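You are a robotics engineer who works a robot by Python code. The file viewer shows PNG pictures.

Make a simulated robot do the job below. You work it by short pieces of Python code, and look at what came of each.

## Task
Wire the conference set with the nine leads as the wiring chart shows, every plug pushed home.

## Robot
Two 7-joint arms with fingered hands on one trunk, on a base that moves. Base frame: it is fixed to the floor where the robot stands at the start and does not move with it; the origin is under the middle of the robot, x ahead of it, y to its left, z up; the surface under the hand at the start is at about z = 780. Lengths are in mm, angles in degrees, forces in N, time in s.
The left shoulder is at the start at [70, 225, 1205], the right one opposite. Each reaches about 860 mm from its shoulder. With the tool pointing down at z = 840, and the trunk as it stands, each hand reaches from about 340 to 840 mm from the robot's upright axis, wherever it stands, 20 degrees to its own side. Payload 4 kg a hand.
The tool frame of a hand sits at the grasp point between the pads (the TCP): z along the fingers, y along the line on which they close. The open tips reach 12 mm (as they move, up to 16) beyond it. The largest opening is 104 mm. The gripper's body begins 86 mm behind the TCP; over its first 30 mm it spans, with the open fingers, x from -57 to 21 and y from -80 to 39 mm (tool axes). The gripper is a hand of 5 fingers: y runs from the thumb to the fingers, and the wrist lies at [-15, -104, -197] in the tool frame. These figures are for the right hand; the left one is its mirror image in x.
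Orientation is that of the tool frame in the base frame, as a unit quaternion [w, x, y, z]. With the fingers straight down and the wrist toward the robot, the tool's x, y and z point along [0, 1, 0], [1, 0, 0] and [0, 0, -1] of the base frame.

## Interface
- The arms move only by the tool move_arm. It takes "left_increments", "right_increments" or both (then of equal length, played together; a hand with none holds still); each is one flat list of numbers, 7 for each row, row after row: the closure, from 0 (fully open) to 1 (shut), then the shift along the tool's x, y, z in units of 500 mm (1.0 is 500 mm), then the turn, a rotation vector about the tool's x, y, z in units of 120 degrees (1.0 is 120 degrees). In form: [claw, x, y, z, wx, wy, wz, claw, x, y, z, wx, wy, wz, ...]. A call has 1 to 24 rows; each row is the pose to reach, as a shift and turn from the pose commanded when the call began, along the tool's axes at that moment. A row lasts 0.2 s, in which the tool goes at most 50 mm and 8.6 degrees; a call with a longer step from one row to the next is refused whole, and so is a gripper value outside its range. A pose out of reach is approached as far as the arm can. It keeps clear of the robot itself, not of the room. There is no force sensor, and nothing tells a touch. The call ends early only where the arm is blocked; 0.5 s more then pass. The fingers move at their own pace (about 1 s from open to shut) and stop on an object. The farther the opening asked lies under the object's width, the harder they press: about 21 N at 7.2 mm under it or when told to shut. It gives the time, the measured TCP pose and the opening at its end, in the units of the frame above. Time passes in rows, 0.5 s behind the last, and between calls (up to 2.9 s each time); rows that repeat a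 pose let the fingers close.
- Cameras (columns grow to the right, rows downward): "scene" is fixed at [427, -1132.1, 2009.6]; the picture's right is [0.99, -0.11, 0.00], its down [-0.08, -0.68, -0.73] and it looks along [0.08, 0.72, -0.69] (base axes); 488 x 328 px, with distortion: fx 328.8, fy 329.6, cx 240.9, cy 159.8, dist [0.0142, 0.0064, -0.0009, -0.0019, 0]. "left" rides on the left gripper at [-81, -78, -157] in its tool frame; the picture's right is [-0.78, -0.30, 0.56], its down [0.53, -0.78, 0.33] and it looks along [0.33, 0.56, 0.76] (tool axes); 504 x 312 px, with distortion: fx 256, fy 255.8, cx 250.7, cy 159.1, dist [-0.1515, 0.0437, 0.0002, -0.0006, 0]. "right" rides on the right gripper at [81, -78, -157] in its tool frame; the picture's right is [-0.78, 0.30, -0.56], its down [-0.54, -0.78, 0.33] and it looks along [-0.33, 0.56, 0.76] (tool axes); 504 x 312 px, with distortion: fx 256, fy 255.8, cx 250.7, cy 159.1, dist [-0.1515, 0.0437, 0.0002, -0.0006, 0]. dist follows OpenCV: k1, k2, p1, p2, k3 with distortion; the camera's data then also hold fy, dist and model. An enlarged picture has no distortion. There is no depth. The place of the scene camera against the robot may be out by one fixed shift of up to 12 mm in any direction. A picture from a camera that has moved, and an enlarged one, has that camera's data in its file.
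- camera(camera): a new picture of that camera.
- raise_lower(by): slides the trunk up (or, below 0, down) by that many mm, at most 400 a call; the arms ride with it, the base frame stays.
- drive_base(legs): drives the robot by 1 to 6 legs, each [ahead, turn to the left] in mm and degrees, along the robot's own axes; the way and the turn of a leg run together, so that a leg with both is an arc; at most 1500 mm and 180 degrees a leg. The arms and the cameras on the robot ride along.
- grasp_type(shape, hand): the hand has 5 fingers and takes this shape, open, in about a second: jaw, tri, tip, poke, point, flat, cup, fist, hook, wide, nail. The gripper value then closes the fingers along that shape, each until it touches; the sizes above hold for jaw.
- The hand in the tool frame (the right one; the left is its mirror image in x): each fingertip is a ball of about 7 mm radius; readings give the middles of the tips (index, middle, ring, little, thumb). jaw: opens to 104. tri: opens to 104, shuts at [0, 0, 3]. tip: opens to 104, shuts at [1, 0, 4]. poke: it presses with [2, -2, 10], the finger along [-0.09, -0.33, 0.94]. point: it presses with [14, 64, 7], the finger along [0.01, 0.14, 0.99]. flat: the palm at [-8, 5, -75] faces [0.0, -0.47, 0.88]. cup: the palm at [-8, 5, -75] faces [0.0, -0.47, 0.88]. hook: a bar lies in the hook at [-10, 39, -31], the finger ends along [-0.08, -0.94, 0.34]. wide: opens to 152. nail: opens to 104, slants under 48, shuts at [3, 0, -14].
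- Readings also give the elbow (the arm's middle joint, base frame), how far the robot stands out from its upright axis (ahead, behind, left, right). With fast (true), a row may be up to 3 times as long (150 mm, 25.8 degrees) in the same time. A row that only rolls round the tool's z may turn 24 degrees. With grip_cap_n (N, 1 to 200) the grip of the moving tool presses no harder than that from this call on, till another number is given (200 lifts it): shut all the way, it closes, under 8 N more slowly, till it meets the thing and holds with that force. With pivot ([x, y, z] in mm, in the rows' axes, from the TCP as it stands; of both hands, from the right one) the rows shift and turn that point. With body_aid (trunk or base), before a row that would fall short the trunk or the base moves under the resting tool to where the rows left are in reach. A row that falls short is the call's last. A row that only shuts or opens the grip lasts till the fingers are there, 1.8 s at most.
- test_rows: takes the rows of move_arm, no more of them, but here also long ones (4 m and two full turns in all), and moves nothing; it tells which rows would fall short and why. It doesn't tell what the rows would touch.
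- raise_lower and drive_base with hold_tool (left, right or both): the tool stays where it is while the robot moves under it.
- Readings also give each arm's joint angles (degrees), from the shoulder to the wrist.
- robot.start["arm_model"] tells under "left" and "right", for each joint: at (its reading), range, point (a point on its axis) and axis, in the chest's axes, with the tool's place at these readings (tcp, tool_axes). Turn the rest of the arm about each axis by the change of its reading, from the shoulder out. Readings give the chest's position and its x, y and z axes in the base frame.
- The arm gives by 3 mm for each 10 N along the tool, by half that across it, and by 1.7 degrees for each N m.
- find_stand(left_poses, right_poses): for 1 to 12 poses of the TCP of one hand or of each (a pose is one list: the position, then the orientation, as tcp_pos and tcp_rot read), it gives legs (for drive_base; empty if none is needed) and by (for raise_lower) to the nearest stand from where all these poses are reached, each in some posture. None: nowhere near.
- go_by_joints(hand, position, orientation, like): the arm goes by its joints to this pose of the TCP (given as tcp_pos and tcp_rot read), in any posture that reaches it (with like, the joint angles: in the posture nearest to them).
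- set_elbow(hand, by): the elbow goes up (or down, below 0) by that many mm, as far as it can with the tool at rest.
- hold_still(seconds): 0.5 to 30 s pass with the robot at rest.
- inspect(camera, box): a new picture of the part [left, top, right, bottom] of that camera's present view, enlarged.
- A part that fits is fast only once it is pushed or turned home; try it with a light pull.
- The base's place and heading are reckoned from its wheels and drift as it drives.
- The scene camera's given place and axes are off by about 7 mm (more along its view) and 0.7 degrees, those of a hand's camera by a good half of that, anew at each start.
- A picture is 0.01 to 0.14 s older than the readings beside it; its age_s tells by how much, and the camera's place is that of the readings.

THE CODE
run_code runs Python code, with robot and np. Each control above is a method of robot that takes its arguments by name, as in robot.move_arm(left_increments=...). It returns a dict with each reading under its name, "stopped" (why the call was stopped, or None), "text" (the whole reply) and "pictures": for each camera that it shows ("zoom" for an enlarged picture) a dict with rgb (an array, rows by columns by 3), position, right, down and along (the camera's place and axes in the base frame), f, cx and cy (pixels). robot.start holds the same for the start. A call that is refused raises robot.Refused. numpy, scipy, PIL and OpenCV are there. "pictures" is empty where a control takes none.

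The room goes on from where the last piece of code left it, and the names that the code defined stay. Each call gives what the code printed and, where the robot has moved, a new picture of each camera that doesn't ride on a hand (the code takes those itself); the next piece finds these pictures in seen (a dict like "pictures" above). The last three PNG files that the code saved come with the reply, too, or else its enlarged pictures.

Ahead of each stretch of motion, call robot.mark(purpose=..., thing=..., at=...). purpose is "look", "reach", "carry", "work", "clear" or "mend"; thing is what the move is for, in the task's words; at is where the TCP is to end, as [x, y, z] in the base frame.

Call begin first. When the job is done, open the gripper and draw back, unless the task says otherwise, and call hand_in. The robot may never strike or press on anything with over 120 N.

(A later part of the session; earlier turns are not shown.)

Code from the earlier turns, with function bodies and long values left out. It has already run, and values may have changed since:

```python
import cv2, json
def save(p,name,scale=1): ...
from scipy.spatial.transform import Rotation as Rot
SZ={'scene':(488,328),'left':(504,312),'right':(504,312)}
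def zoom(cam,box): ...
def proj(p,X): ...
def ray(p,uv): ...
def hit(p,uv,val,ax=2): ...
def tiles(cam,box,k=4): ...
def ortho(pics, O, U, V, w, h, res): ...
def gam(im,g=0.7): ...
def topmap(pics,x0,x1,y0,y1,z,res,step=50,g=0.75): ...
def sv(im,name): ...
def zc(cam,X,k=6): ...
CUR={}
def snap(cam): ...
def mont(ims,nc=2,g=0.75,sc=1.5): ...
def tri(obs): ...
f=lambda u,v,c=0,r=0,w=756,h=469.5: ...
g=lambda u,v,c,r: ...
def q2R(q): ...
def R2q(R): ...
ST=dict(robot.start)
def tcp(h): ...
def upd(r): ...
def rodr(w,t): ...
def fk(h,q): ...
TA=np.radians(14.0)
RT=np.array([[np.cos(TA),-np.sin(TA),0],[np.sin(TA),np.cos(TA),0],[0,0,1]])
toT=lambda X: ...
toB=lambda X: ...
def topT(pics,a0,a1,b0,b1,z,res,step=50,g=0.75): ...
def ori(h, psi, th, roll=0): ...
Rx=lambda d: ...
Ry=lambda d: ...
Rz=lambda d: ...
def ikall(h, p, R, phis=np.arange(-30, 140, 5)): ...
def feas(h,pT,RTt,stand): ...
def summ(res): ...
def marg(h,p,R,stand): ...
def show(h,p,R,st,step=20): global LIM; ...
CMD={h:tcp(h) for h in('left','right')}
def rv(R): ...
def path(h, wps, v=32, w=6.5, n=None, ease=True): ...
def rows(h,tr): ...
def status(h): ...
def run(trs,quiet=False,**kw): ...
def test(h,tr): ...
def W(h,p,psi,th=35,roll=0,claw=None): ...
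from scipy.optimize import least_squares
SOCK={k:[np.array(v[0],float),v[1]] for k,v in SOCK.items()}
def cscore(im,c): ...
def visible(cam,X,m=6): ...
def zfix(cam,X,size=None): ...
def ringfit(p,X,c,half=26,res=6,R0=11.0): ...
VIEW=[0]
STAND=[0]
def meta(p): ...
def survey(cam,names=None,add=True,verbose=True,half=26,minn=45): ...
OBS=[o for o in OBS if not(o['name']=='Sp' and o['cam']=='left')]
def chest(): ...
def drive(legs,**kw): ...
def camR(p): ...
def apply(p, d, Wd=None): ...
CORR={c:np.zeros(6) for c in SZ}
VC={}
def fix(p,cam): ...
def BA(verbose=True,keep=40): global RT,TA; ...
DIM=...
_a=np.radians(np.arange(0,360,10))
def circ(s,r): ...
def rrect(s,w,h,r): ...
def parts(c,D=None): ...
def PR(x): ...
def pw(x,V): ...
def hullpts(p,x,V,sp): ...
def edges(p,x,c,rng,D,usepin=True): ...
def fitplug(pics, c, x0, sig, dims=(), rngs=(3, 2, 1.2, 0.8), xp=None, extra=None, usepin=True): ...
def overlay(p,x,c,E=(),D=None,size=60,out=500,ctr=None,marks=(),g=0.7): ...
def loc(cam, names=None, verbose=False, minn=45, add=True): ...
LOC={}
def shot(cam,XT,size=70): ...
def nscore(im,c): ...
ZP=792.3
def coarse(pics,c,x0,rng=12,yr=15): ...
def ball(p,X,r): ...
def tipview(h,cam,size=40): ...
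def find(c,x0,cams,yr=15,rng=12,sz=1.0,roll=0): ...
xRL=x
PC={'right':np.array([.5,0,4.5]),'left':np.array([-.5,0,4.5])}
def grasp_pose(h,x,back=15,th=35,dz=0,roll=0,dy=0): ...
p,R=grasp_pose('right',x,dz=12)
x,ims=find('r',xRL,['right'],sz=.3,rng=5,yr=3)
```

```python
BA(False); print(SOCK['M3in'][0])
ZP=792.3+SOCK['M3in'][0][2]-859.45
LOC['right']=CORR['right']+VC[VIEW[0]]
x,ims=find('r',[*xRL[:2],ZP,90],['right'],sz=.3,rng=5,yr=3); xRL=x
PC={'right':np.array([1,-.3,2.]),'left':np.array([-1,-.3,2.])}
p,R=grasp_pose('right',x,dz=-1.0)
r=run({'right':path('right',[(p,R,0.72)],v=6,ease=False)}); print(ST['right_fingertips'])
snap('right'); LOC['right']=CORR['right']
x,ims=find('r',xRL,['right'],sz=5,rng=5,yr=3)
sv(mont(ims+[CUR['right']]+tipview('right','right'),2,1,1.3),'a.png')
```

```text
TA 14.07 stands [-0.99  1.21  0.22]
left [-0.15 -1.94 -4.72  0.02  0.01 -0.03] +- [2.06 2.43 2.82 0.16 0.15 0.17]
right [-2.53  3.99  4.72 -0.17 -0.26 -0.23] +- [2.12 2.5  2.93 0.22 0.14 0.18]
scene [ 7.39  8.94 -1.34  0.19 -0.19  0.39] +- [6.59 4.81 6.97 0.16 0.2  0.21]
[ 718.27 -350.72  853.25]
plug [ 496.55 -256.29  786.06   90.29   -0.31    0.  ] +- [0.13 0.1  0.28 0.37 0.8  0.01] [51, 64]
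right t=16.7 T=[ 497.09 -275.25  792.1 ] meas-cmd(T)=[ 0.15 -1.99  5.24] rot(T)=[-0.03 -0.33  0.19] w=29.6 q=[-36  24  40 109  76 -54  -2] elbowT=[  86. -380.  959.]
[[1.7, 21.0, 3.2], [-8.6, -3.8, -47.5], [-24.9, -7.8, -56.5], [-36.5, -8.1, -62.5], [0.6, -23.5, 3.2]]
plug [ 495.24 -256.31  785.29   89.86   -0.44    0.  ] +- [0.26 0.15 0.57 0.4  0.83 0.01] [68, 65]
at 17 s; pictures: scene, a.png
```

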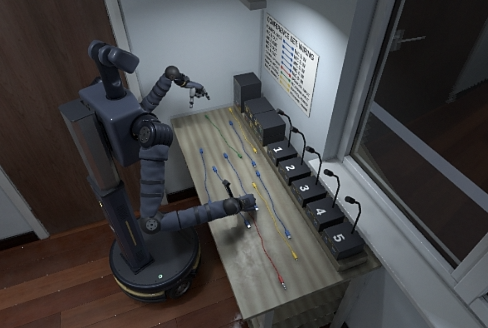

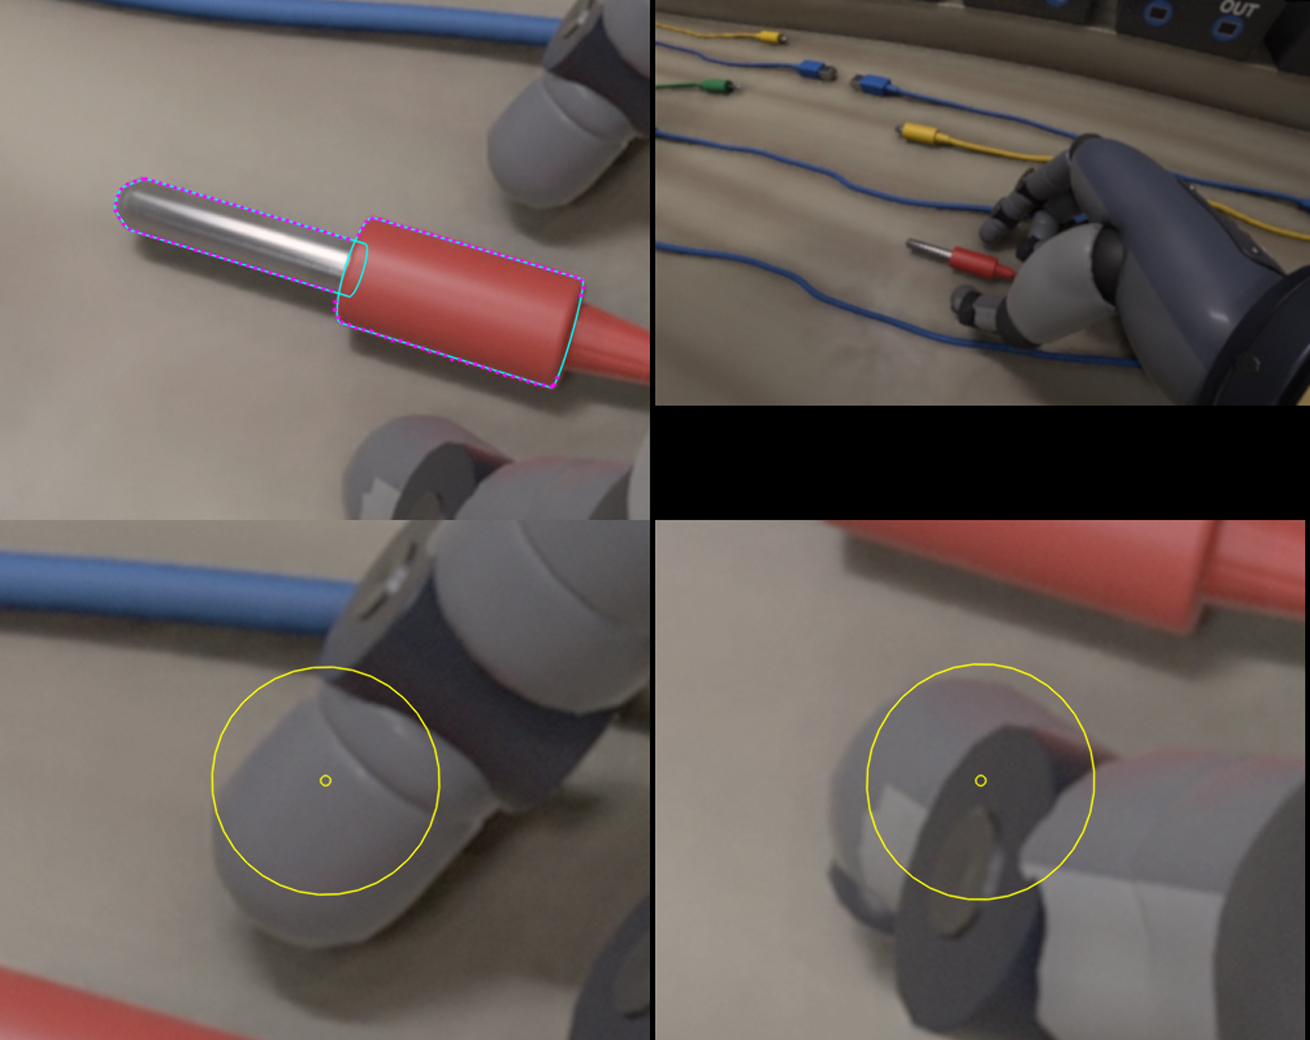

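```python
p,R=CMD['right']; p=p+toB([-0.7,0,4.6])
r=run({'right':[(p,R,0.72),(p,R,0.72),(p,R,1.0)]}); print(ST['right_fingertips'])
snap('right'); x,ims=find('r',xRL,['right'],sz=5,rng=5,yr=6)
sv(mont(ims+[CUR['right']]+tipview('right','right'),2,1,1.3),'a.png')
```

```text
right t=18.9 T=[ 496.87 -273.65  792.8 ] meas-cmd(T)=[ 0.64 -0.39  1.34] rot(T)=[ 0.06 -0.21  0.05] w=6.4 q=[-37  24  40 109  76 -54  -2] elbowT=[  81. -380.  960.]
[[1.8, 8.8, 4.4], [-9.7, -4.4, -52.0], [-24.8, -7.2, -59.7], [-35.9, -6.9, -65.6], [0.5, -11.2, 2.7]]
plug [ 492.61 -255.28  787.73   93.17   -0.54   -0.  ] +- [0.35 0.2  0.76 0.44 0.85 0.01] [38, 66]
at 19 s; pictures: scene, a.png
```

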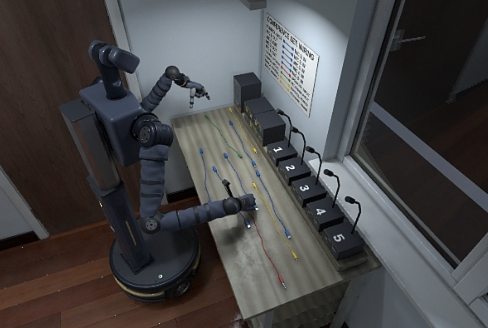

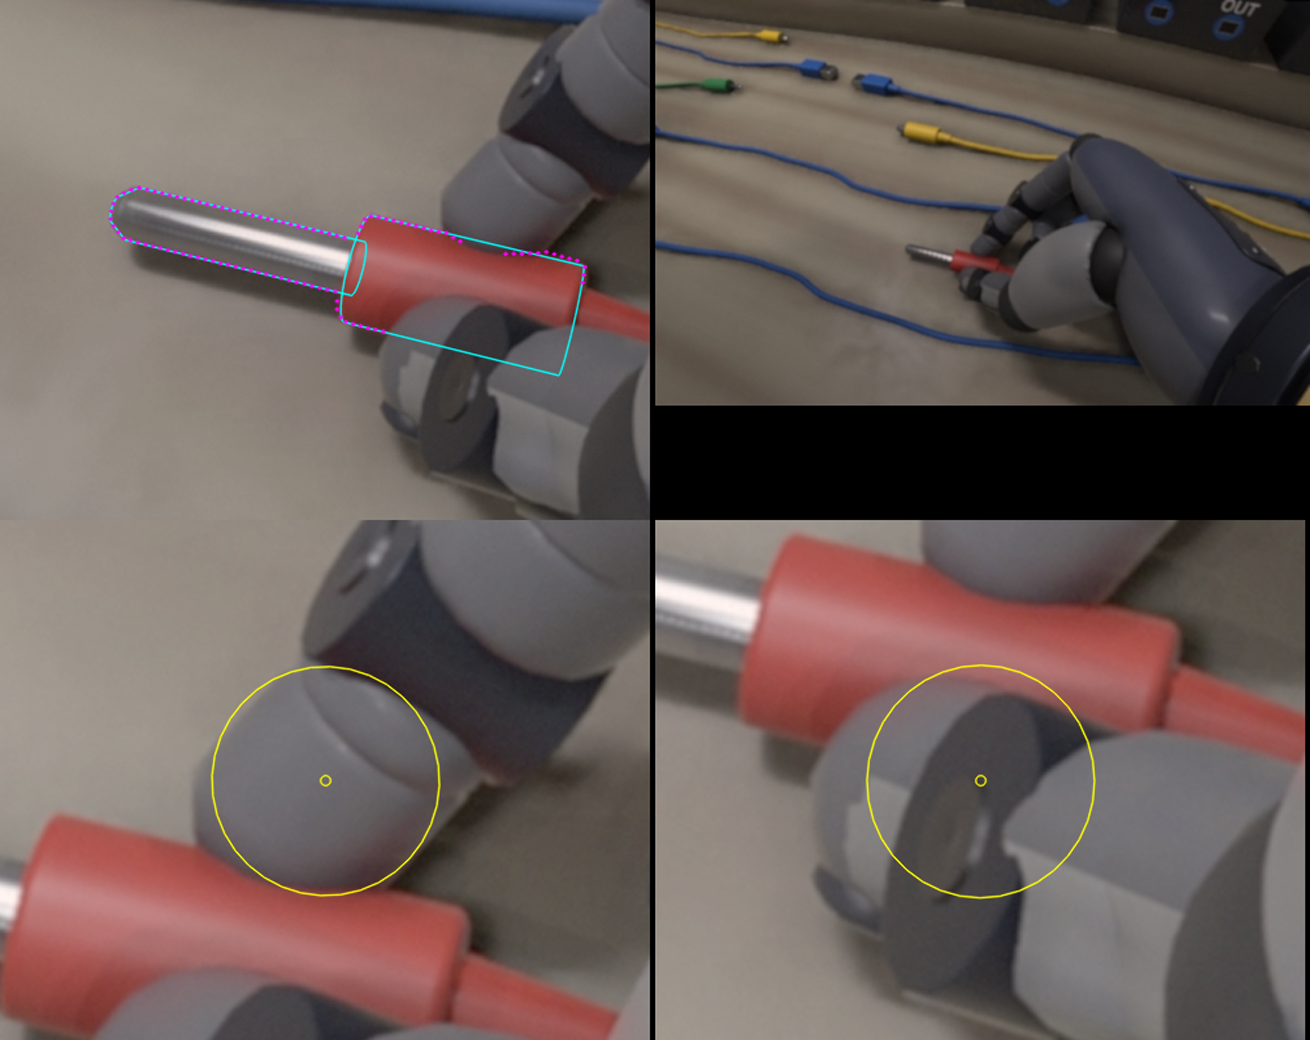

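```python
import inspect as _i
PRI={'z':(857.5,1.2),'pitch':(560.,1.0)}
def BA(verbose=True,keep=40):
    global TA,RT,ZP
    names=list(SOCK); views=sorted({o['view'] for o in OBS if o['cam']!='scene'})
    if len(views)>keep: views=views[:8]+views[-(keep-8):]
    obs=[o for o in OBS if o['cam']=='scene' or o['view'] in views]
    stands=sorted({o['stand'] for o in obs if o['cam']!='scene'}-{STAND[0]})
    x0=[TA*180/np.pi]+[v for n in names for v in SOCK[n][0]]; iC=len(x0); cams=['left','right','scene']
    for c in cams: x0+=list(CORR[c])
    iS=len(x0); x0+=[0.]*(3*len(stands)); iV=len(x0); x0+=[0.]*(6*len(views))
    grp={}
    for o in obs: grp.setdefault(o['view'],[]).append(o)
    G=[]
    for v,os_ in grp.items():
        G.append((v,os_[0],os_[0]['p']['position'],camR(os_[0]['p']),np.array([names.index(o['name']) for o in os_]),np.array([[(o['uv'][0]-o['p']['cx'])/o['p']['f'],(o['uv'][1]-o['p']['cy'])/o['p']['f']] for o in os_]),np.array([o['p']['f'] for o in os_])))
    low=[i for i,n in enumerate(names) if n[0] in 'MC']; up=[names.index(n) for n in('Sc','Sr','Rpw','Rin')]
    def res(x,det=False):
        X=x[1:iC].reshape(-1,3); XB=X@Rz(x[0]).T; r=[]; D={}
        for v,o,P0,R0_,idx,xy,f_ in G:
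            c=o['cam']; d=x[iC+6*cams.index(c):][:6]; Wd=None
            if c!='scene':
                d=d+x[iV+6*views.index(v):][:6]
                if o['stand'] in stands: Wd=x[iS+3*stands.index(o['stand']):][:3]
            an=np.linalg.norm(d[3:])+1e-12; pos=P0+R0_@d[:3]; R=R0_@rodr(d[3:]/an,np.radians(an))
            if Wd is not None: Z=Rz(Wd[2]); pos=Z@pos+[Wd[0],Wd[1],0]; R=Z@R
            Y=(XB[idx]-pos)@R; e=(Y[:,:2]/Y[:,2:]-xy)*f_[:,None]; D[v]=(c,e); e=e.ravel()/(0.35 if c=='scene' else 0.6); r.append(np.sign(e)*np.sqrt(8*(np.sqrt(1+e*e/4)-1)))
        if det: return D
        r.append((X[:,0]-X[:,0].mean())/0.15); r.append((X[low,2]-X[low,2].mean())/0.15); r.append((X[up,2]-X[up,2].mean())/0.15)
        r.append([(X[low,2].mean()-PRI['z'][0])/PRI['z'][1],(X[names.index('M1in'),1]-X[names.index('M5in'),1]-PRI['pitch'][0])/PRI['pitch'][1]])
        r.append(x[iC:iC+12]/np.tile([3,3,3,.35,.35,.35],2)); r.append(x[iC+12:iC+18]/[12,12,12,1,1,1])
        r.append(x[iS:iV]/np.tile([8,8,1.],len(stands))); r.append(x[iV:]/np.tile([.7,.7,.7,.13,.13,.13],len(views)))
        return np.concatenate(r)
    x=np.array(x0)
    for it in range(6):
        r0=res(x); J=np.stack([(res(x+1e-3*e)-r0)/1e-3 for e in np.eye(len(x))],1); dx=np.linalg.lstsq(J,-r0,rcond=None)[0]; x=x+dx
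        if np.abs(dx).max()<0.02: break
    TA=np.radians(x[0]); RT=Rz(x[0])
    for i,n in enumerate(names): SOCK[n][0]=x[1+3*i:4+3*i].copy()
    for i,c in enumerate(cams): CORR[c]=x[iC+6*i:iC+6*i+6].copy()
    for i,v in enumerate(views): VC[v]=x[iV+6*i:iV+6*i+6].copy()
    sd=np.sqrt(np.diag(np.linalg.inv(J.T@J))); ZP=SOCK['M3in'][0][2]-67.3
    print('it',it,'chi2 %.1f'%(res(x)**2).sum(),'TA %.2f'%x[0],'stands',x[iS:iV],'Cmics',SOCK['Cmics'][0],'len %.1f'%(SOCK['M1in'][0][1]-SOCK['M5in'][0][1]))
    for i,c in enumerate(cams): print(c,CORR[c],'+-',sd[iC+6*i:iC+6*i+6])
    if verbose:
        for v,(c,e) in res(x,True).items(): print(v,c,len(e),'rms %.2f'%np.sqrt((e**2).mean()),VC.get(v))
BA()
wps=[W('right',(496,-262,825),90,35,0),W('right',(490,-60,850),85,35,15),W('right',(478,160,868),62,35,40),W('right',(500,265,870),40,35,50),W('right',(585,262,866),12,35,52),W('right',(635,252,862),0,35,52)]
tr=path('right',wps); print(len(tr)); test('right',tr)
test('right',path('right',wps+[W('right',(708,252,862),0,35,52)]))
```

```text
it 5 chi2 57.9 TA 14.07 stands [-1.1   0.49  0.22] Cmics [718.17  45.85 856.12] len 559.4
left [-1.67 -2.37 -6.7   0.09  0.02 -0.03] +- [1.65 1.86 1.59 0.15 0.14 0.15]
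right [-2.42  2.64  2.34 -0.15 -0.23 -0.21] +- [1.65 1.94 1.61 0.2  0.12 0.15]
scene [ 5.05  8.06 -3.91  0.22 -0.11  0.32] +- [5.79 4.31 3.78 0.14 0.18 0.19]
4 scene 19 rms 0.13 None
5 left 12 rms 0.13 [-0.45  0.08 -0.19  0.02 -0.08 -0.02]
6 right 9 rms 0.65 [ 0.3   0.11  0.05 -0.04  0.04  0.05]
7 left 6 rms 0.23 [ 0.17  0.09  0.28 -0.07 -0.01 -0.02]
8 left 6 rms 0.15 [-0.04 -0.2  -0.25  0.05 -0.02  0.03]
9 right 2 rms 1.18 [-0.13  0.05 -0.07  0.   -0.04 -0.04]
10 right 11 rms 0.15 [ 0.33 -0.38  0.58  0.05 -0.02  0.05]
11 left 9 rms 0.11 [ 0.24 -0.1  -0.2   0.01  0.11  0.  ]
15 right 3 rms 0.21 [-0.63  0.37 -0.43 -0.04 -0.01 -0.09]
27
every row is in reach
right fingertips at the last pose, as now bent (base frame): [[560.0, 396.0, 853.0], [526.0, 363.0, 888.0], [508.0, 363.0, 888.0], [495.0, 361.0, 888.0], [556.0, 407.0, 869.0]]
every row is in reach
right fingertips at the last pose, as now bent (base frame): [[631.0, 413.0, 853.0], [597.0, 381.0, 888.0], [578.0, 380.0, 888.0], [566.0, 379.0, 888.0], [627.0, 425.0, 869.0]]
at 19 s; pictures: scene
```

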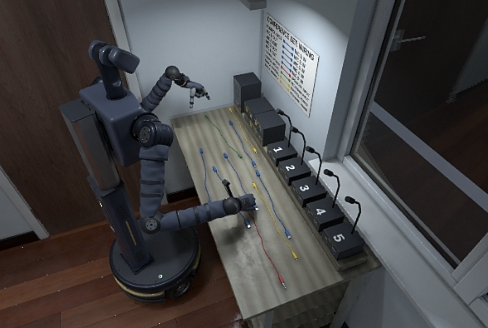

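```python
robot.mark(purpose='carry',thing='red lead to CONTROL: SPEAKER',at=[float(v) for v in wps[-1][0]])
p0,R0_=CMD['right']
r=run({'right':path('right',[(p0+[0,0,10],R0_)]+wps[:3],v=28)}); print(ST['right_fingertips'])
snap('right'); snap('left'); snap('scene')
p0,R0_=tcp('right')
sv(mont([CUR['right'],CUR['left'],zfix('right',p0,80),zfix('left',p0,80),zfix('scene',p0),zoom('scene',[170,110,332,300])],2,0.7,1.3),'a.png')
```

```text
right t=23.1 T=[479.81 159.22 867.8 ] meas-cmd(T)=[ 1.81 -0.78 -0.2 ] rot(T)=[-0.2  -0.23 -0.05] w=6.3 q=[ 16  12 -30 116  20 -96 111] elbowT=[ 297. -195.  903.]
[[1.2, 9.0, 4.1], [-9.0, -3.1, -59.5], [-24.7, -4.0, -65.4], [-37.8, -5.4, -71.3], [0.4, -12.5, 3.7]]
at 23 s; pictures: scene, a.png
```

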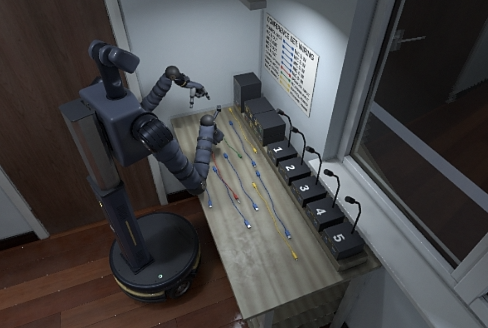

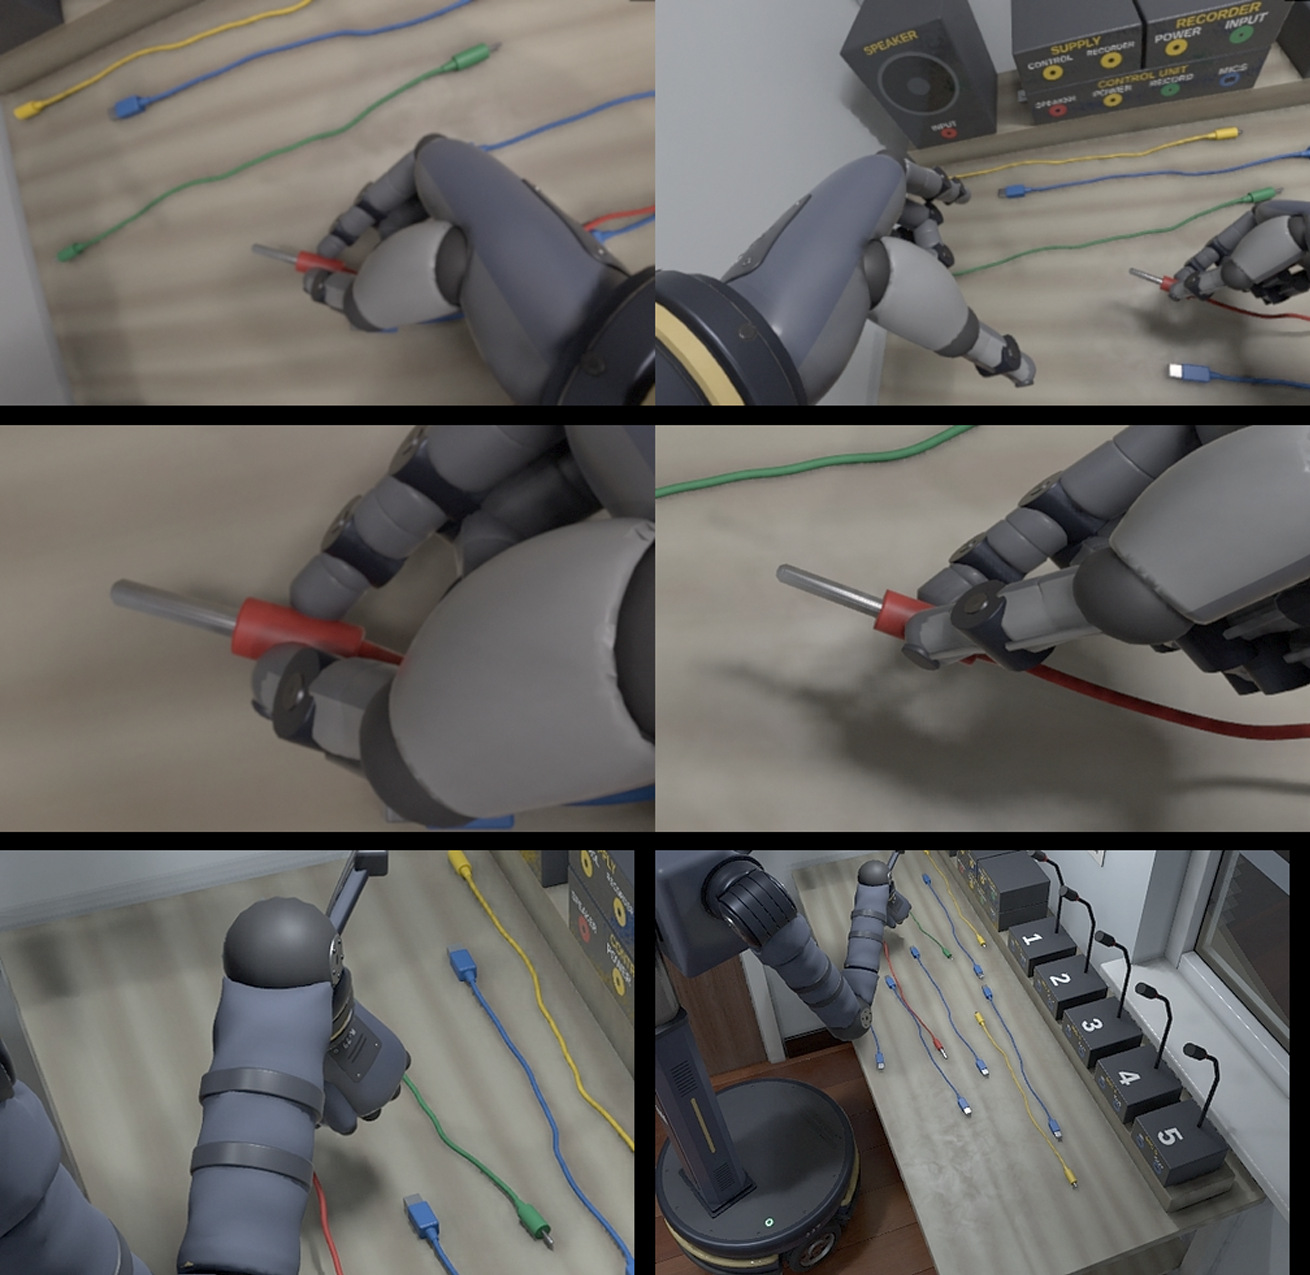

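```python
r=run({'right':path('right',wps[3:],v=28)}); print(ST['right_fingertips'])
def x_from(P,Rp):
    M=RT.T@Rp; e=Rot.from_matrix(M).as_euler('ZYX',degrees=True); return np.r_[toT(P),e[0],-e[1],e[2]]
def inhand(h,x,pose=None):
    p,R=pose or CMD[h]; return R.T@(toB(x[:3])-p),R.T@PR(x)
def predict(h,G,pose=None):
    p,R=pose or CMD[h]; return x_from(p+R@G[0],R@G[1])
pg,Rg=grasp_pose('right',xRL); GR_={'right':inhand('right',[492.6,-255.3,787.7,93.2,-.5,0],(toB([496.87,-273.65,792.8]),Rg))}
print(GR_['right'][0])
for c in SZ: loc(c,['Sp','Csp','Cpw','Crec','Cmics','Sc','Sr','Rpw','Rin'],verbose=True)
x0=predict('right',GR_['right']); print(x0)
pics=[shot(c,x0[:3]+[10,0,0],110) for c in('right','left','scene')]
sv(mont([CUR['right'],CUR['left']]+[overlay(p,x0,'r',size=100) for p in pics],2,1,1.2),'a.png')
```

```text
right t=25.9 T=[635.79 251.36 861.8 ] meas-cmd(T)=[ 0.79 -0.64 -0.2 ] rot(T)=[-0.19 -0.19 -0.04] w=5.6 q=[ 38  -4 -36  76  -1 -88 173] elbowT=[359. -66. 956.]
[[1.2, 9.0, 4.1], [-9.0, -3.1, -59.5], [-24.7, -4.0, -65.4], [-37.8, -5.4, -71.3], [2.4, -10.7, 3.3]]
[12.12 -4.18 14.71]
scene loc on ['Sp', 'Csp', 'Cpw', 'Crec', 'Cmics', 'Sc', 'Sr', 'Rpw', 'Rin'] [ 0.  0. -0.  0. -0.  0.] res px 0.57
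left loc on ['Sp', 'Csp', 'Cmics', 'Sc', 'Sr', 'Rpw', 'Rin'] [ 0.76 -0.35  0.39 -0.11  0.05  0.03] res px 2.68
right loc on ['Csp', 'Cpw', 'Sc', 'Sr'] [ 0.26  0.99  0.57 -0.09 -0.19  0.01] res px 0.14
[653.37 258.59 862.15   2.19   1.99  51.95]
at 26 s; pictures: scene, a.png
```

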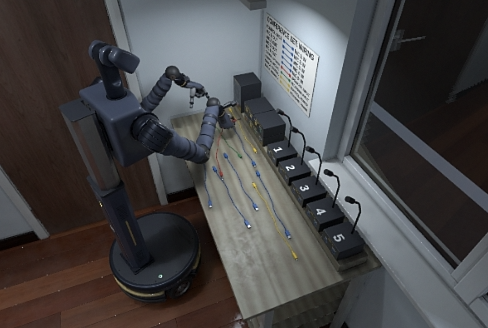

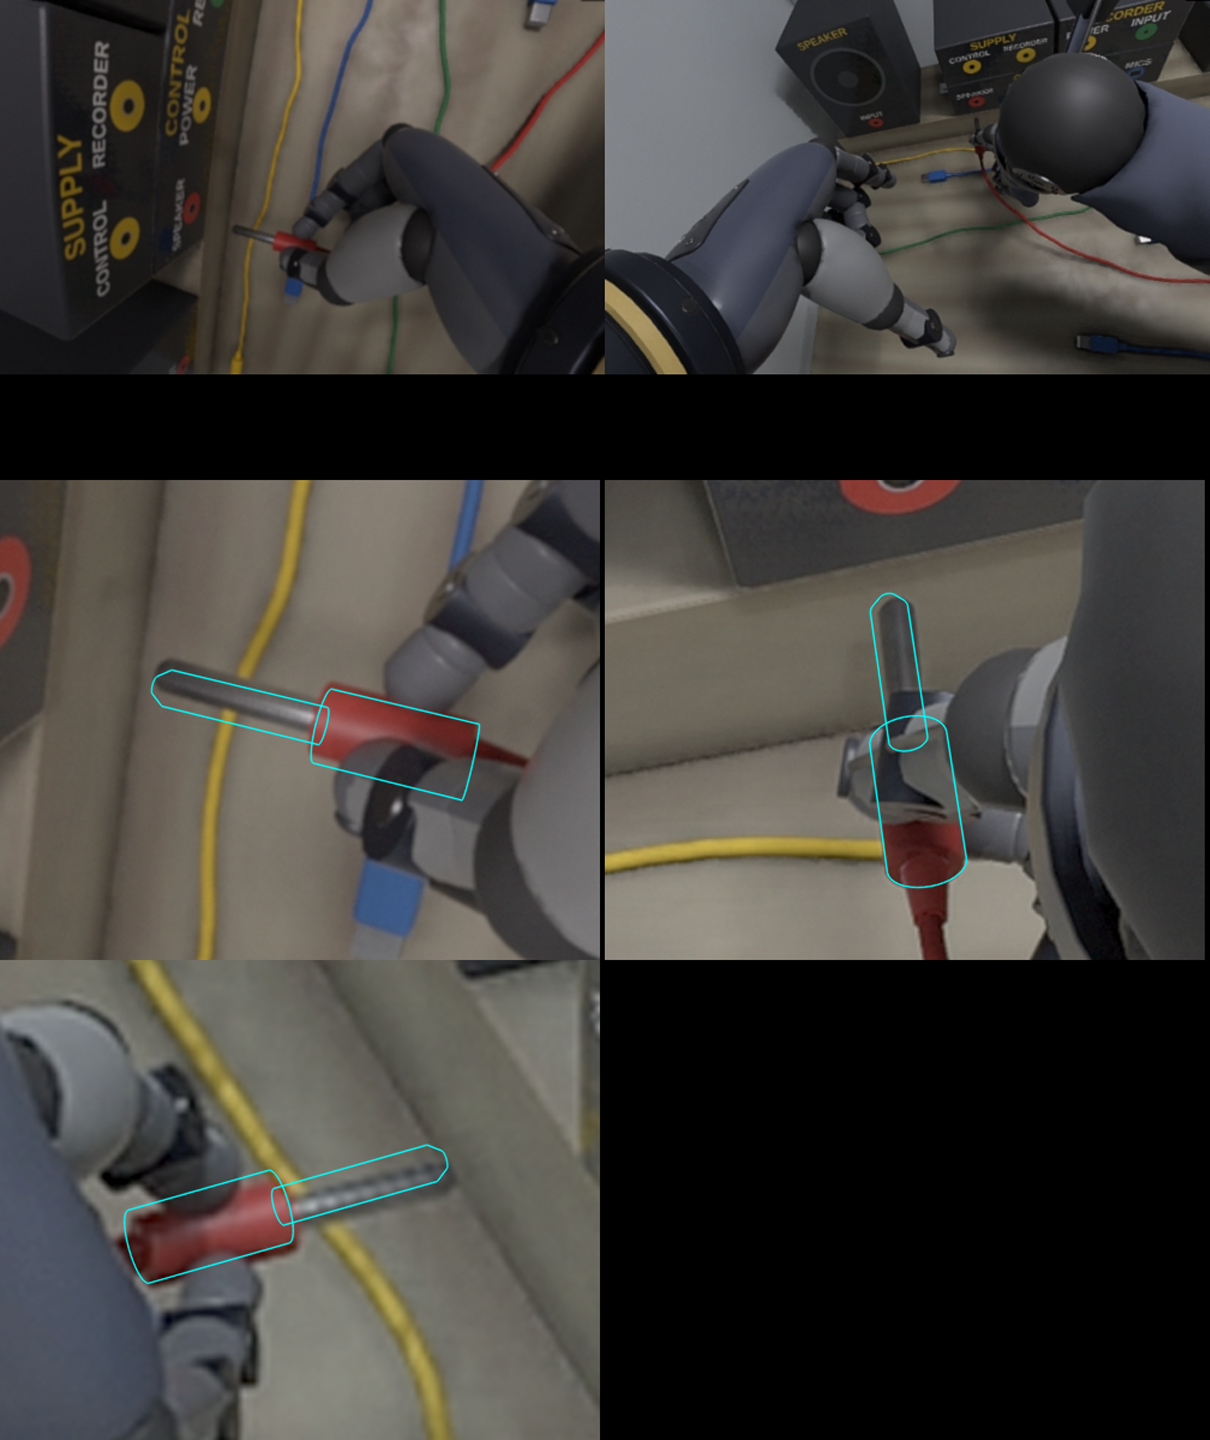

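```python
def loc(cam,names=None,verbose=False,minn=45,add=True):
    n0=len(OBS); ims,o=survey(cam,names,add=True,verbose=False,half=20,minn=minn); os_=OBS[n0:]; del OBS[n0:]
    os_=[q for q in os_ if abs(o[q['name']]['R']-10.5)<0.45]
    d0=CORR[cam]; dd=np.zeros(6)
    while os_:
        sg=np.array([.9,.9,.9,.15,.15,.15])*(0.3 if cam=='scene' else 1)
        def res(d): return np.r_[np.concatenate([proj(apply(o['p'],d0+d),toB(SOCK[o['name']][0]))-o['uv'] for o in os_])/0.4,d/sg]
        f_=least_squares(res,np.zeros(6),loss='soft_l1'); e=np.linalg.norm(f_.fun[:-6].reshape(-1,2)*0.4,axis=1)
        if e.max()>1.2 or (len(os_)==1 and np.abs(f_.x/sg).max()>3.5): os_.pop(int(e.argmax())); continue
        dd=f_.x; break
    if verbose: print(cam,'loc on',[o['name'] for o in os_],dd,'res px %.2f'%e.max() if os_ else '')
    if add and cam!='scene' and len(os_)>1: OBS.extend(os_)
    LOC[cam]=d0+dd; NLOC[cam]=len(os_); return d0
NLOC={}
OBS=[o for o in OBS if not(o['view']==VIEW[0]-1 and o['name'] in('Rpw','Cmics'))]
BA(True)
def holemark(nm,c):
    X=SOCK[nm][0]
    if c=='b': return toB(X+np.array([[0,6.5,4.5],[0,-6.5,4.5],[0,-6.5,-4.5],[0,6.5,-4.5]]))
    return toB(X+circ(0,DIM[c]['rp']+.4))
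def measure(h,c,nm,cams,names=None,x0=None,rngs=(3,2,1.4,1,.8),sig=(3,3,3,4,4,2),size=None,show=True,verbose=False):
    if names is None: names=[n for n in SOCK if abs(SOCK[n][0][1]-SOCK[nm][0][1])<260]
    for cam in cams: loc(cam,names,verbose=verbose)
    x0=predict(h,GR_[h]) if x0 is None else x0; sig=list(sig)
    if c!='b': sig[5]=.01
    pics=[shot(cam,x0[:3]+[DIM[c]['Lp']/2-8,0,0],75 if c=='r' else 55) for cam in cams]
    x,sd,D,E=fitplug(pics,c,x0,sig,rngs=rngs)
    S=SOCK[nm][0]; tip=toT(pw(x,np.array([[DIM[c]['Lp'],0,0]]))[0])
    print('plug',x,'+-',sd,'edges',[len(e['I']) for p,e in E],'rings',[NLOC[k] for k in cams]); print('  tip-socket',tip-S,'face-socket',x[:3]-S,'moved in hand',x-x0)
    ims=[overlay(p,x,c,E,size=size or (80 if c=='r' else 60),marks=[holemark(nm,c)],ctr=x[:3]+[DIM[c]['Lp']/2-4,0,0]) for p in pics]
    if show: sv(mont(ims,3,1,1),'a.png')
    return x
x=measure('right','r','Csp',('right','left','scene'),verbose=True)
```

```text
it 5 chi2 47.5 TA 14.14 stands [-0.37  0.2   0.24] Cmics [717.75  44.36 855.95] len 559.2
left [-0.67 -2.27 -7.02  0.03  0.04 -0.05] +- [1.23 1.12 1.43 0.12 0.12 0.12]
right [-1.56  2.98  2.44 -0.17 -0.29 -0.26] +- [1.05 0.86 1.2  0.13 0.1  0.13]
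scene [ 6.47  8.48 -3.75  0.21 -0.16  0.29] +- [4.98 4.11 3.49 0.13 0.17 0.17]
4 scene 19 rms 0.13 None
5 left 12 rms 0.14 [-0.5   0.05 -0.18  0.04 -0.08 -0.01]
6 right 9 rms 0.10 [ 0.31  0.24 -0.21 -0.04  0.03  0.  ]
7 left 6 rms 0.09 [ 0.11  0.04  0.29 -0.06 -0.03 -0.04]
8 left 6 rms 0.11 [-0.1  -0.28 -0.23  0.07 -0.04  0.03]
9 right 2 rms 1.36 [-0.06 -0.01 -0.04  0.01 -0.02 -0.02]
10 right 11 rms 0.15 [ 0.31 -0.46  0.57  0.07  0.    0.05]
11 left 9 rms 0.14 [ 0.2  -0.09 -0.27  0.01  0.07 -0.  ]
15 right 3 rms 0.20 [-0.61  0.3  -0.49 -0.03 -0.   -0.1 ]
17 left 5 rms 0.14 [ 0.25  0.16  0.01 -0.06  0.08  0.03]
18 right 4 rms 0.09 [-0.05  0.09  0.3  -0.03 -0.05  0.02]
right loc on ['Csp', 'Cpw', 'Sc', 'Sr'] [-0.12  0.06  0.44 -0.03 -0.05  0.02] res px 0.12
left loc on ['Sp', 'Csp', 'Sc', 'Sr', 'Rin'] [ 0.31  0.12 -0.15 -0.07  0.07  0.03] res px 0.44
scene loc on ['Csp', 'Cpw', 'Crec', 'Sc', 'Sr', 'Rpw', 'Rin'] [-0.    0.    0.01  0.   -0.    0.  ] res px 0.43
plug [653.9  256.67 860.19   0.74   0.62  51.95] +- [0.08 0.05 0.12 0.12 0.29 0.01] edges [39, 63, 23, 45, 39, 49] rings [4, 5, 7]
  tip-socket [-34.04   3.06   4.58] face-socket [-63.84   2.67   4.26] moved in hand [ 0.24 -1.19 -1.96 -1.39 -1.36  0.  ]
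at 26 s; pictures: a.png
```

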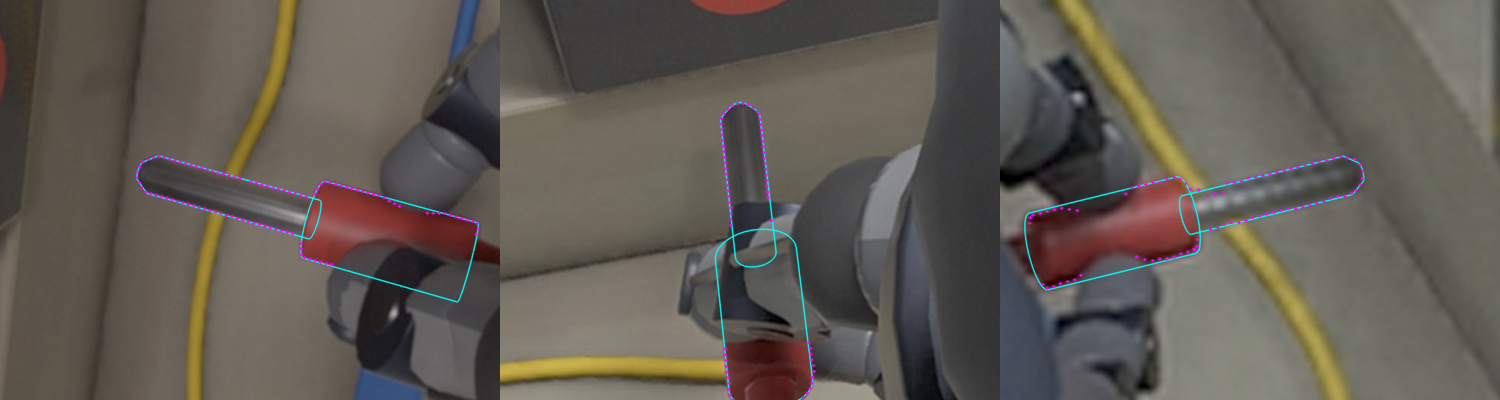

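```python
def setgrip(h,x): GR_[h]=inhand(h,x)
def pose_for(h,xt):
    R=PR(xt)@GR_[h][1].T; return toB(xt[:3])-R@GR_[h][0],R
def at(h,c,nm,gap,roll=None,off=(0,0),ang=(0,0)):
    # pose of the TCP with the plug tip gap mm before the socket (negative: inside)
    S=SOCK[nm][0]; xr=predict(h,GR_[h]); ro=(xr[5] if c!='b' else 90*np.round(xr[5]/90)) if roll is None else roll
    return pose_for(h,np.array([S[0]-gap-DIM[c]['Lp'],S[1]+off[0],S[2]+off[1],ang[0],ang[1],ro]))
setgrip('right',x)
p,R=at('right','r','Csp',4,roll=48)
robot.mark(purpose='carry',thing='red lead to CONTROL: SPEAKER',at=[float(v) for v in p])
r=run({'right':path('right',[(p,R)],v=10,w=3)})
x=measure('right','r','Csp',('right','left','scene'))
```

```text
right t=28.0 T=[666.29 247.78 857.  ] meas-cmd(T)=[ 1.02 -1.23 -1.29] rot(T)=[-0.29  0.05 -0.02] w=5.6 q=[ 43  -5 -36  67   1 -87 172] elbowT=[380. -50. 979.]
plug [683.54 253.43 855.79   0.23  -0.84  48.  ] +- [0.1  0.08 0.17 0.2  0.42 0.01] edges [39, 52, 15, 12, 36, 49] rings [4, 3, 7]
  tip-socket [-4.4  -0.45 -0.58] face-socket [-34.19  -0.56  -0.14] moved in hand [-0.39 -0.56 -0.14  0.23 -0.84 -0.  ]
at 28 s; pictures: scene, a.png
```

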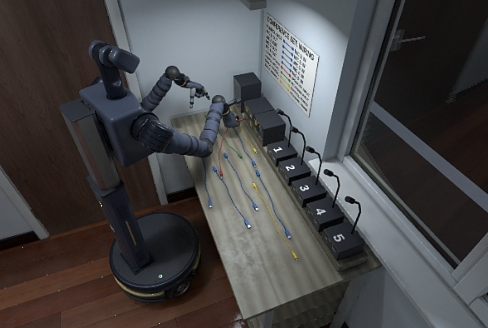

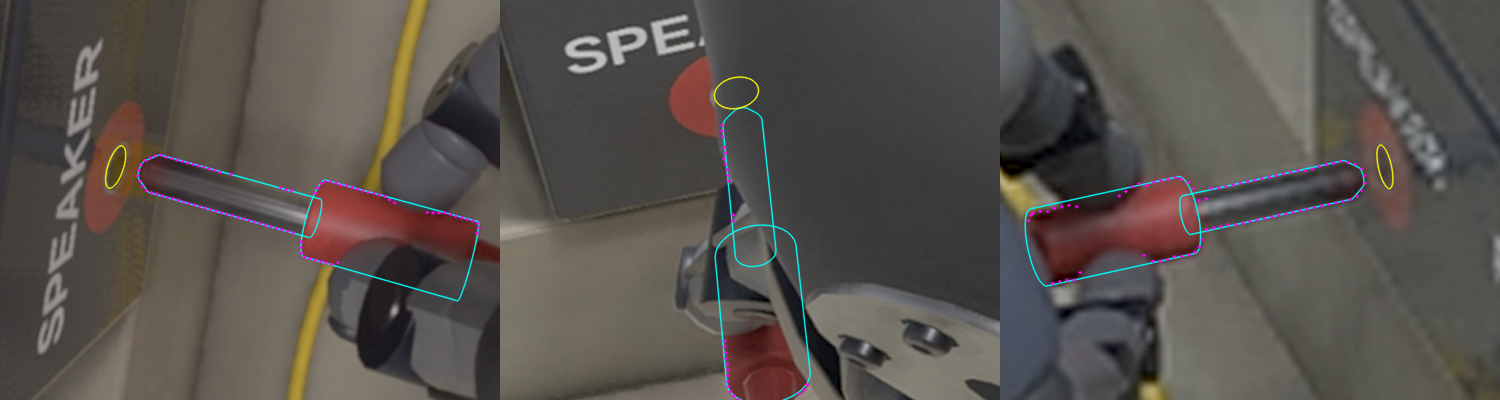

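```python
setgrip('right',x)
robot.mark(purpose='work',thing='red plug into CONTROL: SPEAKER',at=[float(v) for v in at('right','r','Csp',-30)[0]])
tr=[(*at('right','r','Csp',gp),1.0) for gp in (3,2,0.5,-1,-3,-6,-10)]
r=run({'right':tr})
x=measure('right','r','Csp',('right','scene'))
```

```text
right t=30.0 T=[679.9  249.82 857.9 ] meas-cmd(T)=[ 0.29  0.17 -0.26] rot(T)=[-0.09  0.13  0.24] w=0.0 q=[ 45  -5 -37  64   2 -84 172] elbowT=[387. -47. 985.]
plug [697.58 254.28 856.52  -0.44  -1.3   48.  ] +- [0.56 0.86 1.16 2.01 2.9  0.01] edges [0, 11, 0, 23] rings [4, 7]
  tip-socket [ 9.63  0.06 -0.09] face-socket [-20.16   0.29   0.59] moved in hand [-0.36  0.29  0.59 -0.44 -1.3  -0.  ]
at 30 s; pictures: scene, a.png
```

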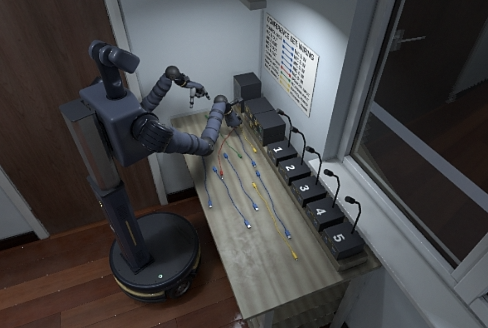

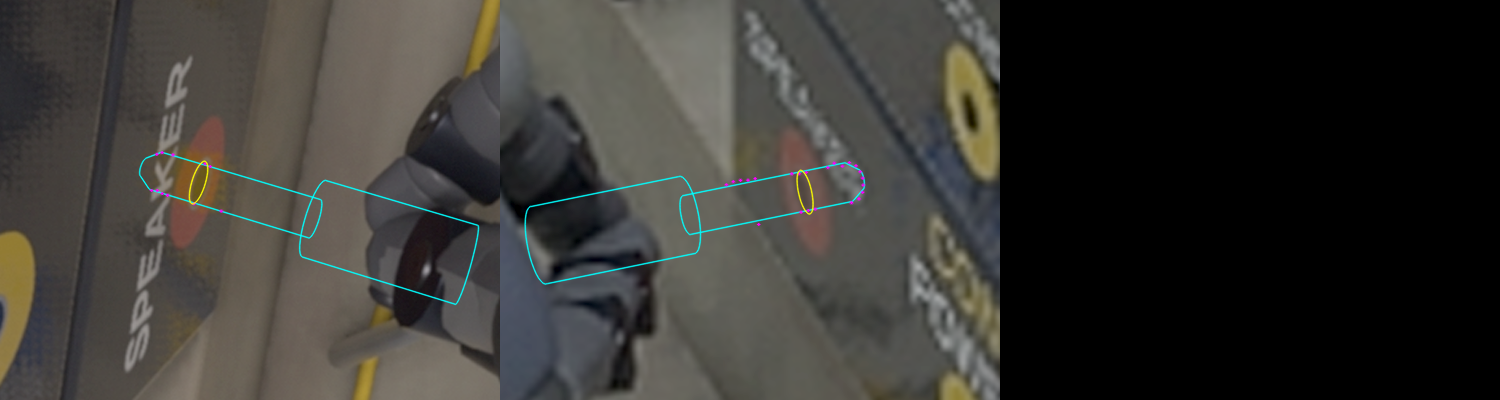

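```python
print(ST['right_fingertips'])
snap('left');snap('right');snap('scene')
S2t=tiles('scene',[180,100,300,240],5)
sv(topT(S2t,380,740,-250,500,ZP,2),'b.png')
sv(mont([CUR['right'],CUR['left'],zfix('right',toB([670,260,790]),120),zfix('left',toB([660,260,790]),120)],2,0.6,1.4),'a.png')
```

```text
[[2.0, 3.3, 3.6], [-9.0, -3.1, -56.9], [-24.9, -6.1, -64.2], [-36.5, -6.4, -68.4], [-1.7, -3.5, 2.4]]
at 30 s; pictures: b.png, a.png
```

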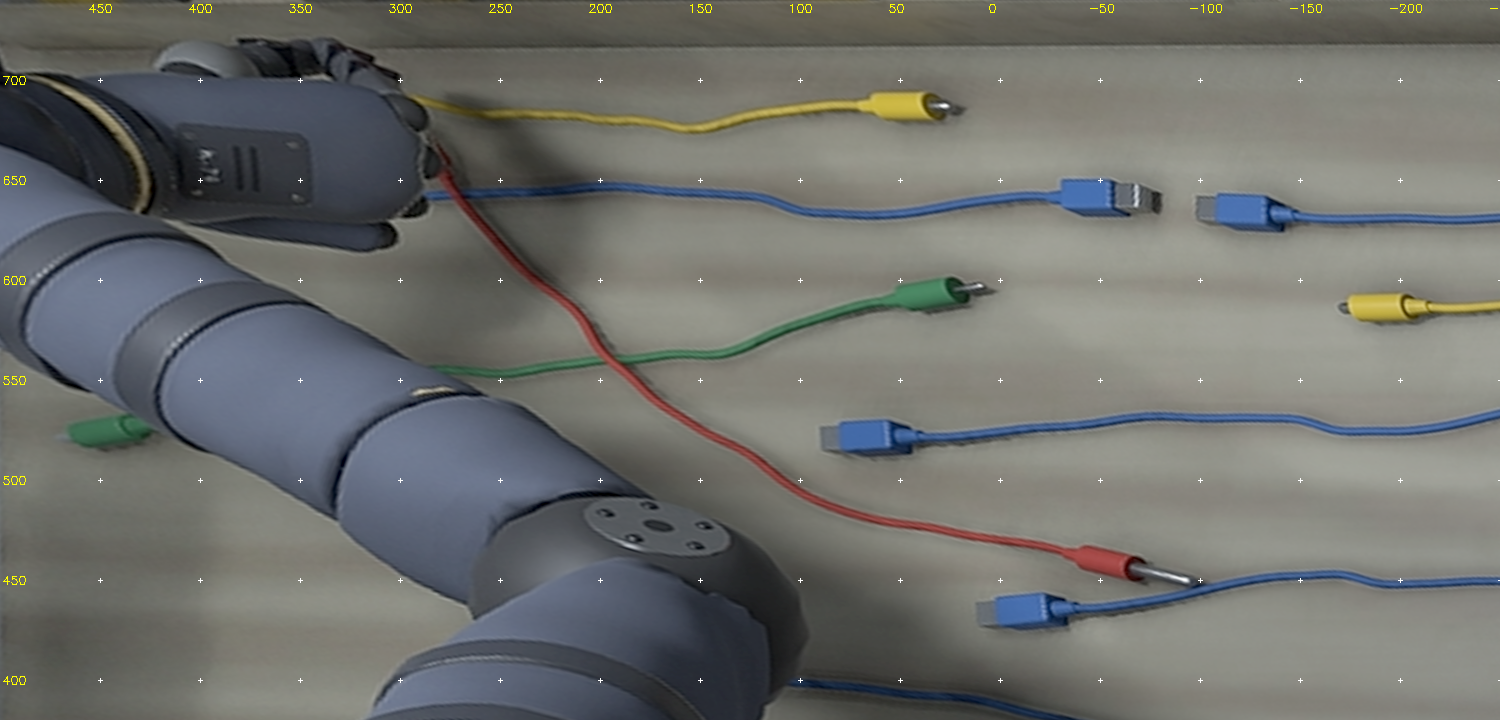

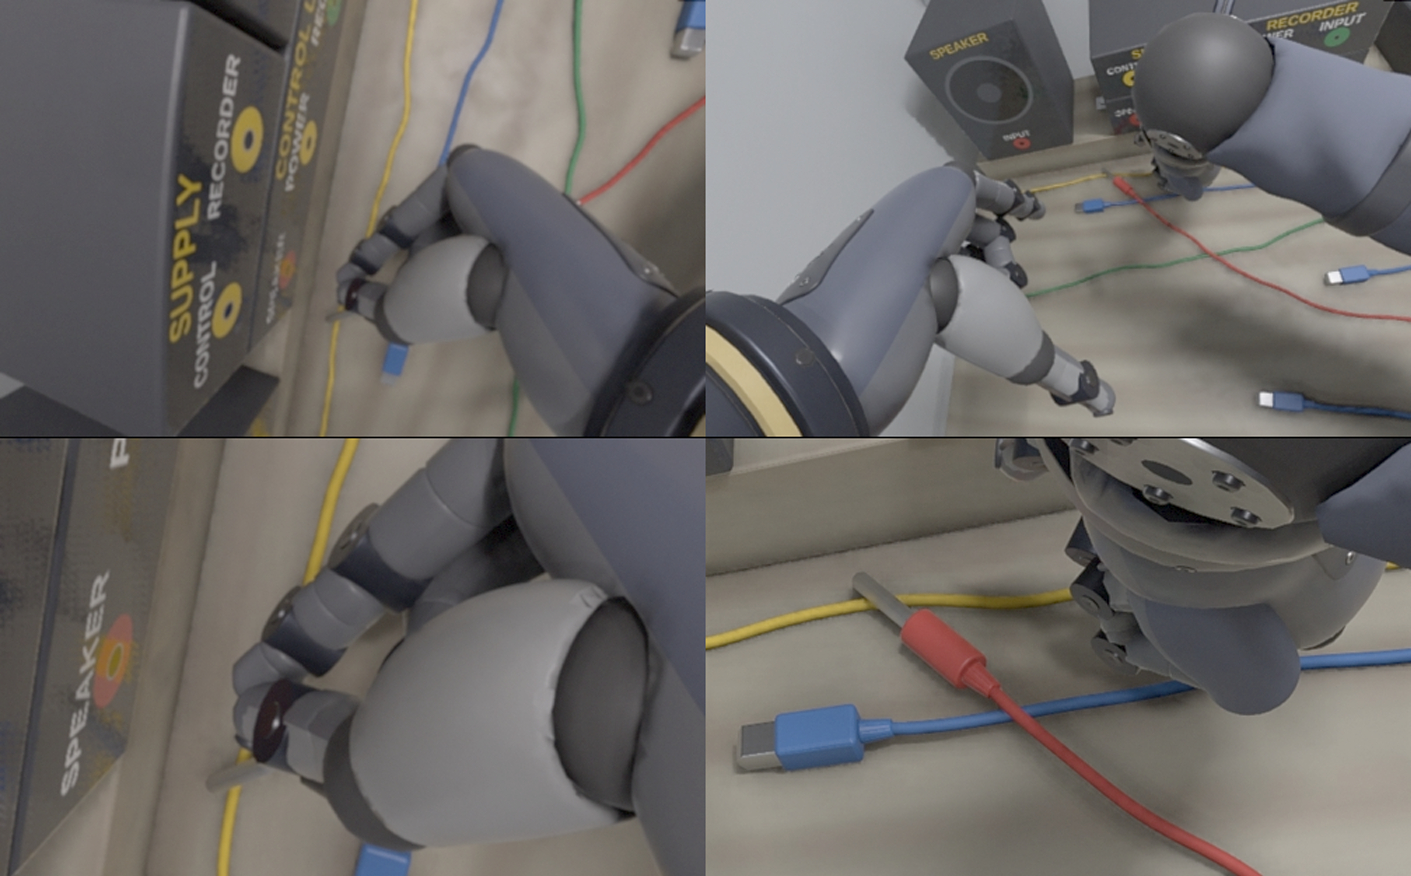

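```python
OBS=[o for o in OBS if o['view']!=9]
PRI['z']=(855,10.); BA(True)
xs,sd,D,E=fitplug(pics,'r',x0,[3,3,3,4,4,.01],rngs=(3,2,1.4,1,.8)); print(xs)
Rp=PR(xs); P=toB(xs[:3])
ims=[]
for hgt in (2.6,5.7):
    for p in pics:
        mk=[ball(p,P+Rp@[-16,10.3,hgt],7.5),ball(p,P+Rp@[-16.5,-9.7,hgt],6.7)]
        ims.append(overlay(p,xs,'r',size=50,marks=mk,ctr=toT(P+Rp@[-12,0,0]),g=0.55))
sv(mont(ims,3,1,1),'a.png')
```

```text
it 5 chi2 44.1 TA 14.20 stands [-0.5   1.18  0.24] Cmics [718.44  44.69 853.51] len 559.2
left [ 0.08 -1.7  -4.85 -0.04  0.01 -0.09] +- [1.14 1.02 1.78 0.11 0.11 0.11]
right [-2.22  3.28  5.12 -0.17 -0.31 -0.29] +- [0.94 0.71 1.61 0.11 0.08 0.12]
scene [ 7.94  9.43 -1.32  0.21 -0.2   0.24] +- [4.73 4.07 3.5  0.13 0.16 0.17]
4 scene 19 rms 0.13 None
5 left 12 rms 0.22 [-0.28 -0.05 -0.2   0.07 -0.04 -0.01]
6 right 9 rms 0.09 [ 0.13  0.14 -0.42 -0.   -0.   -0.02]
7 left 6 rms 0.16 [ 0.05 -0.    0.23 -0.04 -0.03 -0.05]
8 left 6 rms 0.12 [-0.15 -0.34 -0.24  0.09 -0.04  0.02]
10 right 11 rms 0.14 [ 0.49 -0.36  0.54  0.05 -0.01  0.03]
11 left 9 rms 0.18 [-0.17 -0.06 -0.14  0.03  0.05 -0.01]
15 right 3 rms 0.20 [-0.58  0.36 -0.45 -0.04  0.   -0.1 ]
17 left 5 rms 0.16 [-0.12  0.2   0.14 -0.04  0.05  0.02]
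18 right 4 rms 0.13 [ 0.48  0.09  0.26 -0.02 -0.02  0.02]
19 right 4 rms 0.09 [ 0.38  0.06  0.36 -0.01  0.    0.01]
20 left 5 rms 0.18 [-0.07  0.23  0.01 -0.05  0.04  0.02]
22 right 4 rms 0.16 [-0.47 -0.31  0.15  0.02  0.01 -0.03]
23 left 3 rms 0.54 [ 0.73 -0.07 -0.06 -0.06 -0.03  0.01]
25 right 4 rms 0.09 [-0.55  0.19 -0.16 -0.02 -0.03  0.05]
[654.9  256.87 860.4    0.75   0.19  51.95]
at 30 s; pictures: a.png
```

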